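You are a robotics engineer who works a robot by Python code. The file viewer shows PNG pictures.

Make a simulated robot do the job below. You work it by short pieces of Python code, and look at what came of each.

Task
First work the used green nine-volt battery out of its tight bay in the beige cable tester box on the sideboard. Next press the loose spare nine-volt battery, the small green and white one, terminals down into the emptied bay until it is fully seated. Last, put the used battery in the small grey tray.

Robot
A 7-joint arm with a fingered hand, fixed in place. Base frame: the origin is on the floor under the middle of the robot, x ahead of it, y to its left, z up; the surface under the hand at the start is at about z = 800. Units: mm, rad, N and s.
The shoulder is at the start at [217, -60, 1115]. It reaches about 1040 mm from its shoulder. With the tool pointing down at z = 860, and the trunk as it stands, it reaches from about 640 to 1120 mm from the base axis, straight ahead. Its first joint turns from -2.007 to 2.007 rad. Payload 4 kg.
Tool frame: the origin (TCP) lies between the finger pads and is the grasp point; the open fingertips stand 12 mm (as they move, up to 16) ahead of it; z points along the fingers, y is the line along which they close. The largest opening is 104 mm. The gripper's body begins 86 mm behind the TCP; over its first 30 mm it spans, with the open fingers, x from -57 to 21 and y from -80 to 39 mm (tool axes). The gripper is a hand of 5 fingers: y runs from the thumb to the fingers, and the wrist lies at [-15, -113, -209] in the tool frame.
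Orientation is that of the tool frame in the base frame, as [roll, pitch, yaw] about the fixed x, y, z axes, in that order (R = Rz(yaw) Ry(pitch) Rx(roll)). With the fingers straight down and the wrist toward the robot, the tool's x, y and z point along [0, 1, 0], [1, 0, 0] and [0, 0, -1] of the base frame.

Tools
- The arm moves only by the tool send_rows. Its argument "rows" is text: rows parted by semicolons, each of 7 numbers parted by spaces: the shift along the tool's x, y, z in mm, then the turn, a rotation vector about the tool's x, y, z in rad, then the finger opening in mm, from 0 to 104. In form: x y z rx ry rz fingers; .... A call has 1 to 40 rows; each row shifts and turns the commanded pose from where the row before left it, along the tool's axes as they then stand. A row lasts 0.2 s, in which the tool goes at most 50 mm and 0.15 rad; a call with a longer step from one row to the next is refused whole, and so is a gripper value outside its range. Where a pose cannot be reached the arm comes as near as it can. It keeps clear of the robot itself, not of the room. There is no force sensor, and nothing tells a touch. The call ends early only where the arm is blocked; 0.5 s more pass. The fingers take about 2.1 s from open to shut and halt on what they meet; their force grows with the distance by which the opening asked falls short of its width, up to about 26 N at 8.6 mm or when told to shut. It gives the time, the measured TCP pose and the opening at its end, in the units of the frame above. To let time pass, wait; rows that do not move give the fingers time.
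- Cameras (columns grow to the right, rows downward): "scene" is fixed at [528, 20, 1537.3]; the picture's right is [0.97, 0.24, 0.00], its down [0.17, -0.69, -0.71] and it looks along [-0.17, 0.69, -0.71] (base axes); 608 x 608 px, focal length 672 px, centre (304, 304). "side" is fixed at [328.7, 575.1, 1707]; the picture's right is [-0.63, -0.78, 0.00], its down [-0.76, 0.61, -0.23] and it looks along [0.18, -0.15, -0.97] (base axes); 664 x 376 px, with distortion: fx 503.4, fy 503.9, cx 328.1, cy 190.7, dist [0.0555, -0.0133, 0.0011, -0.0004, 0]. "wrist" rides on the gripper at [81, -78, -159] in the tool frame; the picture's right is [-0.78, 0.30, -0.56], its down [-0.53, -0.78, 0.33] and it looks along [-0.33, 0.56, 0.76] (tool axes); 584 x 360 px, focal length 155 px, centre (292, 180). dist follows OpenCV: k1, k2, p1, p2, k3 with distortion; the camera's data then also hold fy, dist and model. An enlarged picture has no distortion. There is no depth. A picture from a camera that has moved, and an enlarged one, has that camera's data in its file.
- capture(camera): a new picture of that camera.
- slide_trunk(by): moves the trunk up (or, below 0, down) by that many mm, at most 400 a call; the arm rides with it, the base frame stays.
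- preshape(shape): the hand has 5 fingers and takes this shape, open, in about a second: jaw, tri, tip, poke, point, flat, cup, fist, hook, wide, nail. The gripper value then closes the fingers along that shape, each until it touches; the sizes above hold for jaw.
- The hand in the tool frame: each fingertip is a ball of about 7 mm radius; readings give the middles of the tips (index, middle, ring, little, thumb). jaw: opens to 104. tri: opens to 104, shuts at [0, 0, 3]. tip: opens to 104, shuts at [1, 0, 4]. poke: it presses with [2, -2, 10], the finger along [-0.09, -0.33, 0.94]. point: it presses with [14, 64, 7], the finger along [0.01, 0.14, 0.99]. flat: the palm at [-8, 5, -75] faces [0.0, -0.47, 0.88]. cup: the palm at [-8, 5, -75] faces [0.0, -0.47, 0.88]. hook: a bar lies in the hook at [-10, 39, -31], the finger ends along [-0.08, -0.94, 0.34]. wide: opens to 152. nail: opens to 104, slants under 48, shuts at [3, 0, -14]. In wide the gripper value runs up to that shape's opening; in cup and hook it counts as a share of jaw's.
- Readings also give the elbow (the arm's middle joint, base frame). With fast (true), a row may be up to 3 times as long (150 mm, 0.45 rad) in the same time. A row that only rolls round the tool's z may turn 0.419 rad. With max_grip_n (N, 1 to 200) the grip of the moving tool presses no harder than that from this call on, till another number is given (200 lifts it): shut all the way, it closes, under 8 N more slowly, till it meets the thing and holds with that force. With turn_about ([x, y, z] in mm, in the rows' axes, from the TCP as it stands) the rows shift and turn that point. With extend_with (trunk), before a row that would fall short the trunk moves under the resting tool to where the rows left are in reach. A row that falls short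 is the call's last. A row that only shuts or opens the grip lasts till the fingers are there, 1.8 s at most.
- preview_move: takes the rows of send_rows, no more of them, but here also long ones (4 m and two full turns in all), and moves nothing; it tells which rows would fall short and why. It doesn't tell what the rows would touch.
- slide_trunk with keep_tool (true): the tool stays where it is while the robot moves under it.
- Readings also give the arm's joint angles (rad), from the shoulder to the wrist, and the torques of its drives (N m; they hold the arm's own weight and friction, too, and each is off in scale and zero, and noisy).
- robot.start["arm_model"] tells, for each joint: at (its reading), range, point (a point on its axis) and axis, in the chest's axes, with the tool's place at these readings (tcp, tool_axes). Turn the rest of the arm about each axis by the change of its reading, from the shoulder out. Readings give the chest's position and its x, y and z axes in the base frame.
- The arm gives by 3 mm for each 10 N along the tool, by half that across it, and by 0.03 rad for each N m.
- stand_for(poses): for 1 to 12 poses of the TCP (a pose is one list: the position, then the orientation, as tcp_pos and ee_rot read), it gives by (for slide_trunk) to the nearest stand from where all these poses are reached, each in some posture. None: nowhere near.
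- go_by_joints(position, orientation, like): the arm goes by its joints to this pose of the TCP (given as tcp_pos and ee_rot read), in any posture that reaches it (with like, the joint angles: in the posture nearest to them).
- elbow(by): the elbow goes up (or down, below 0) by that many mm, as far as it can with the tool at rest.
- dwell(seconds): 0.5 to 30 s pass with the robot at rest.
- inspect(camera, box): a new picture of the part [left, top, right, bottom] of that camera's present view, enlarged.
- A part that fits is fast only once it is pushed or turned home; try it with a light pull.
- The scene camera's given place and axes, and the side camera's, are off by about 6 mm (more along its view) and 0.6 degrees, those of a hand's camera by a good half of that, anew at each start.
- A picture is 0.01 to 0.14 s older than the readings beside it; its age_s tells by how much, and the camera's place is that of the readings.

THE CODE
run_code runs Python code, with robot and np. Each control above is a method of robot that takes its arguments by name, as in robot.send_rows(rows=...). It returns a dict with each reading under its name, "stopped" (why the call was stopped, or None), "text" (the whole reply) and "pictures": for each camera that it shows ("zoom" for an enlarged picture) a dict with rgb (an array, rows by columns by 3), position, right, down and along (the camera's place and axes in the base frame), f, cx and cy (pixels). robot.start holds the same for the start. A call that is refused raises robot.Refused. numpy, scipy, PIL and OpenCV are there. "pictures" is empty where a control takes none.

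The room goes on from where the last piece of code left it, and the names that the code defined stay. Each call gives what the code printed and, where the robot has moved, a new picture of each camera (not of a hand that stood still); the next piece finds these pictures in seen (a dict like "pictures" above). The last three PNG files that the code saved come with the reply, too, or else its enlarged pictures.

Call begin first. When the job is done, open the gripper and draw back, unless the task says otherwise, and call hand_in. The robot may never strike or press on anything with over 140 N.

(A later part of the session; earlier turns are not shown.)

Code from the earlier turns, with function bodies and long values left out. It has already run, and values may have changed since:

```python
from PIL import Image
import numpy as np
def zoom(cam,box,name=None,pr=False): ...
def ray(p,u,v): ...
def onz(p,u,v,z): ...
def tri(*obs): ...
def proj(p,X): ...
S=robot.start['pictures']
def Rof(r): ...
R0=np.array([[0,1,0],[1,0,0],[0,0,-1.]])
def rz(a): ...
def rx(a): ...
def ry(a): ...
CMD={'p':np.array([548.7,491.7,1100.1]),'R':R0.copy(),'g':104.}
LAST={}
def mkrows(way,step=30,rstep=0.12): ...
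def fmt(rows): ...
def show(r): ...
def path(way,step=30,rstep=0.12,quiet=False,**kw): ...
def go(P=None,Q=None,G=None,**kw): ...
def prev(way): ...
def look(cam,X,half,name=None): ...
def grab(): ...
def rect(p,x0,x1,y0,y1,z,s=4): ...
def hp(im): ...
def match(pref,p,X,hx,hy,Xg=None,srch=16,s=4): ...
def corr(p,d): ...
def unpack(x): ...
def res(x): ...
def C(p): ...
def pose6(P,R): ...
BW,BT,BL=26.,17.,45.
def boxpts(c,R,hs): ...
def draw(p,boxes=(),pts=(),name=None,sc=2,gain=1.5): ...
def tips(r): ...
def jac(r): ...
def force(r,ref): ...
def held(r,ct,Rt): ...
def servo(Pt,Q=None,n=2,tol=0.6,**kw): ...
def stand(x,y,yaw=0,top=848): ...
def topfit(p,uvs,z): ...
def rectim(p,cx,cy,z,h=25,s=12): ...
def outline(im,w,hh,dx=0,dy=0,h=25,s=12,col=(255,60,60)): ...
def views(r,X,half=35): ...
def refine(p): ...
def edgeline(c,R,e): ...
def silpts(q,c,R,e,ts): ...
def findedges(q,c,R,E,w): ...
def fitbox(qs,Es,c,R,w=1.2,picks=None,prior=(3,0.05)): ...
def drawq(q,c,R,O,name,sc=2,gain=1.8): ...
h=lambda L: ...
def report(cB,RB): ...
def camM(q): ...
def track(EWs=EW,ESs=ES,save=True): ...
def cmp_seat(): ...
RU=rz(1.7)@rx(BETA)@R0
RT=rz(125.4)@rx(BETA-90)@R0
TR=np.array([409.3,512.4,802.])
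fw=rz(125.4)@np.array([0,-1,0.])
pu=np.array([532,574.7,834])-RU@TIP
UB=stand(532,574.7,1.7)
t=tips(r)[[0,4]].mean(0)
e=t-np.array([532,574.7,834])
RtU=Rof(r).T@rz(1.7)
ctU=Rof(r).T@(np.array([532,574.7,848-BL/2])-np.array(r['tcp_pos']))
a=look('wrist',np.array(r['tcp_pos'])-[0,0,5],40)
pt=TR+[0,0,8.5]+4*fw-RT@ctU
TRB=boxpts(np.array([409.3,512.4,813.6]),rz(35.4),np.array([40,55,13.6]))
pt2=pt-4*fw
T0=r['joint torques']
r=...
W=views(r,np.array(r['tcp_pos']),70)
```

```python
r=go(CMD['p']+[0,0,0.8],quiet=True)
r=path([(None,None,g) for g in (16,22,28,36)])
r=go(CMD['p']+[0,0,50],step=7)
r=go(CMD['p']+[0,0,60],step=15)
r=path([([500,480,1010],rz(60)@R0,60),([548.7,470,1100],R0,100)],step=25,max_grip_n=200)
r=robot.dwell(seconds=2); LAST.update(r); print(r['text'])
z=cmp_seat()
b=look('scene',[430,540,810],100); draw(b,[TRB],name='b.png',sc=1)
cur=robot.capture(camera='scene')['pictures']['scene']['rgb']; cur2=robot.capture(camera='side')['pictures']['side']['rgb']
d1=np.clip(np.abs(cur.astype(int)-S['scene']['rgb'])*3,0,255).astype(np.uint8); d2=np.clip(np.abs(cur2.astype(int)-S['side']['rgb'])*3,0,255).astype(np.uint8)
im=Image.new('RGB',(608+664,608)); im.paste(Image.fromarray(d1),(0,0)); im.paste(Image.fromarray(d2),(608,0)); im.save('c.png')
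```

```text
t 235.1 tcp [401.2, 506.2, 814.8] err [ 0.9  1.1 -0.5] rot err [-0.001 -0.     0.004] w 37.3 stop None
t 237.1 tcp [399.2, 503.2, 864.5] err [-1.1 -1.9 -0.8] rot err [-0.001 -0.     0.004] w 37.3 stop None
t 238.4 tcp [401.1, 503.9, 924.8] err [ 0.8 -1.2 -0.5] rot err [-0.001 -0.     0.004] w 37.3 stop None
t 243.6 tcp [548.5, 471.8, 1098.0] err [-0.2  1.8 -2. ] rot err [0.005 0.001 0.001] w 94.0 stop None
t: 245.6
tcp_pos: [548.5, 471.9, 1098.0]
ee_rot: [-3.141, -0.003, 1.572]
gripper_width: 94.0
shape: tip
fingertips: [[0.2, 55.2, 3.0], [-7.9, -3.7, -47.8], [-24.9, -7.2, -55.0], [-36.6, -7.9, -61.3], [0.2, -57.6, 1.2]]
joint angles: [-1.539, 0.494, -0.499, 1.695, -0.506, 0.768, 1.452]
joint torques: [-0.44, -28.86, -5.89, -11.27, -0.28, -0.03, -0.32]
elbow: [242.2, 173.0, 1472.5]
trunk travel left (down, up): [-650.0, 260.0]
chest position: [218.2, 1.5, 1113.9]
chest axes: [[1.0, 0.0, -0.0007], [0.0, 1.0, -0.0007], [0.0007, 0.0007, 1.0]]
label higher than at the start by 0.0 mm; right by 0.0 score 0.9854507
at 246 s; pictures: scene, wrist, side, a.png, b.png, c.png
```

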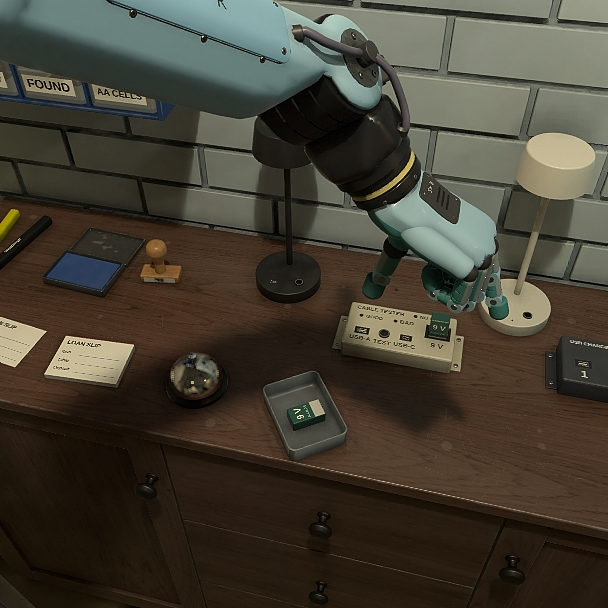

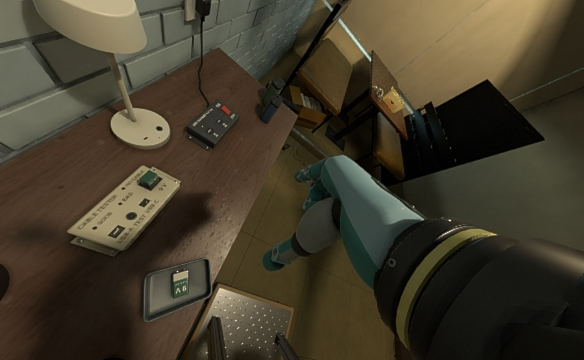

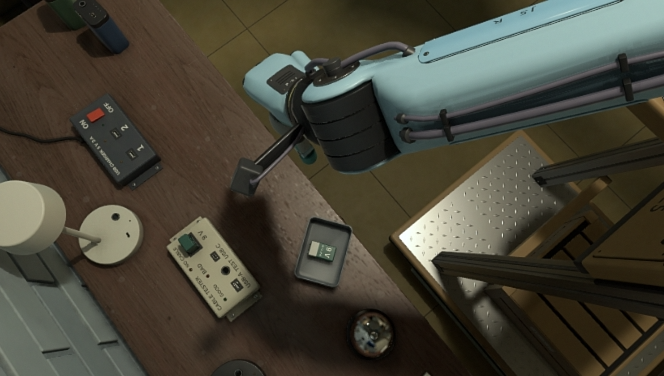

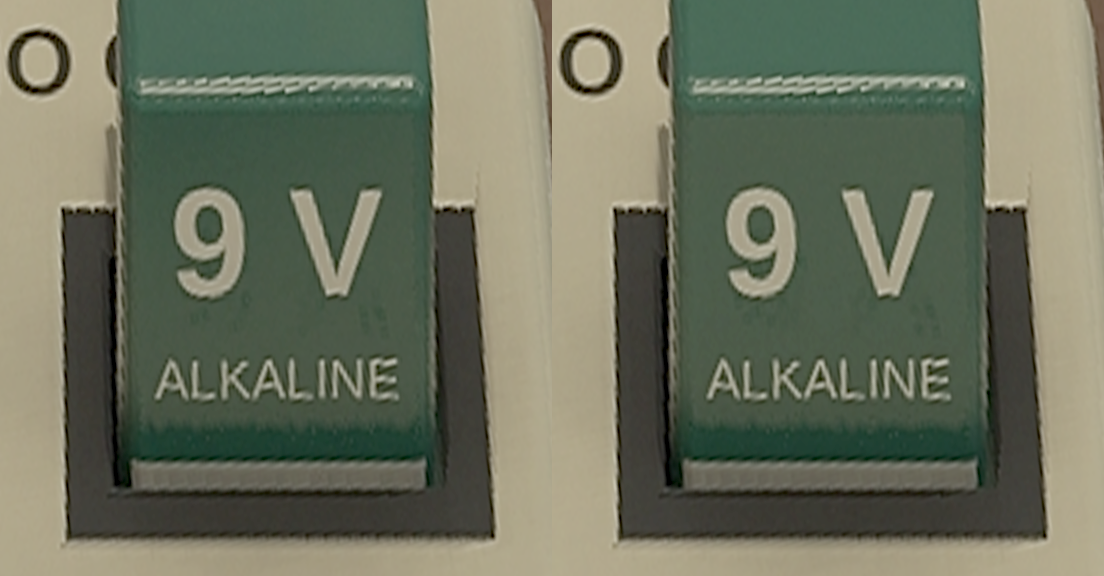

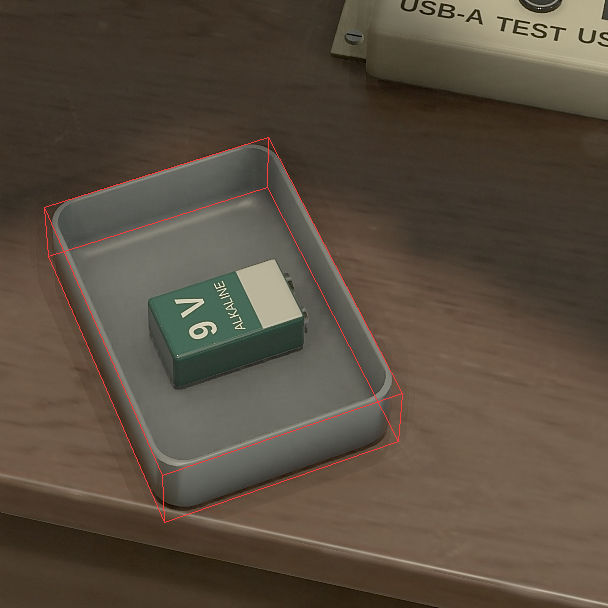

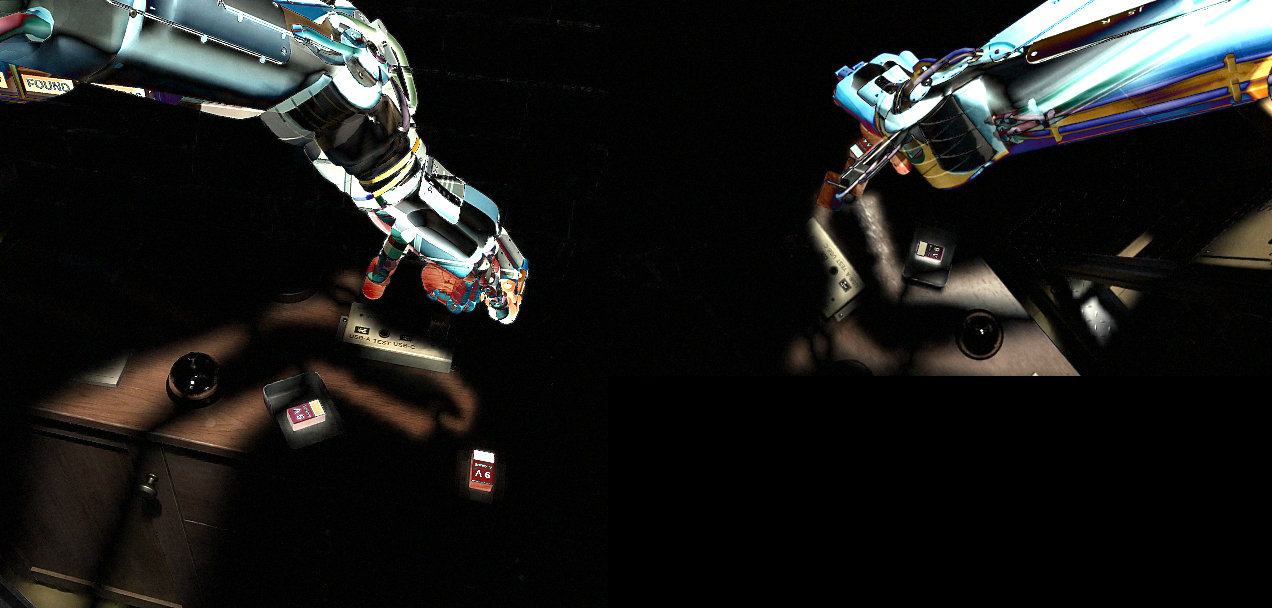

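Request:
hand_in()

```text
Handed in.
```

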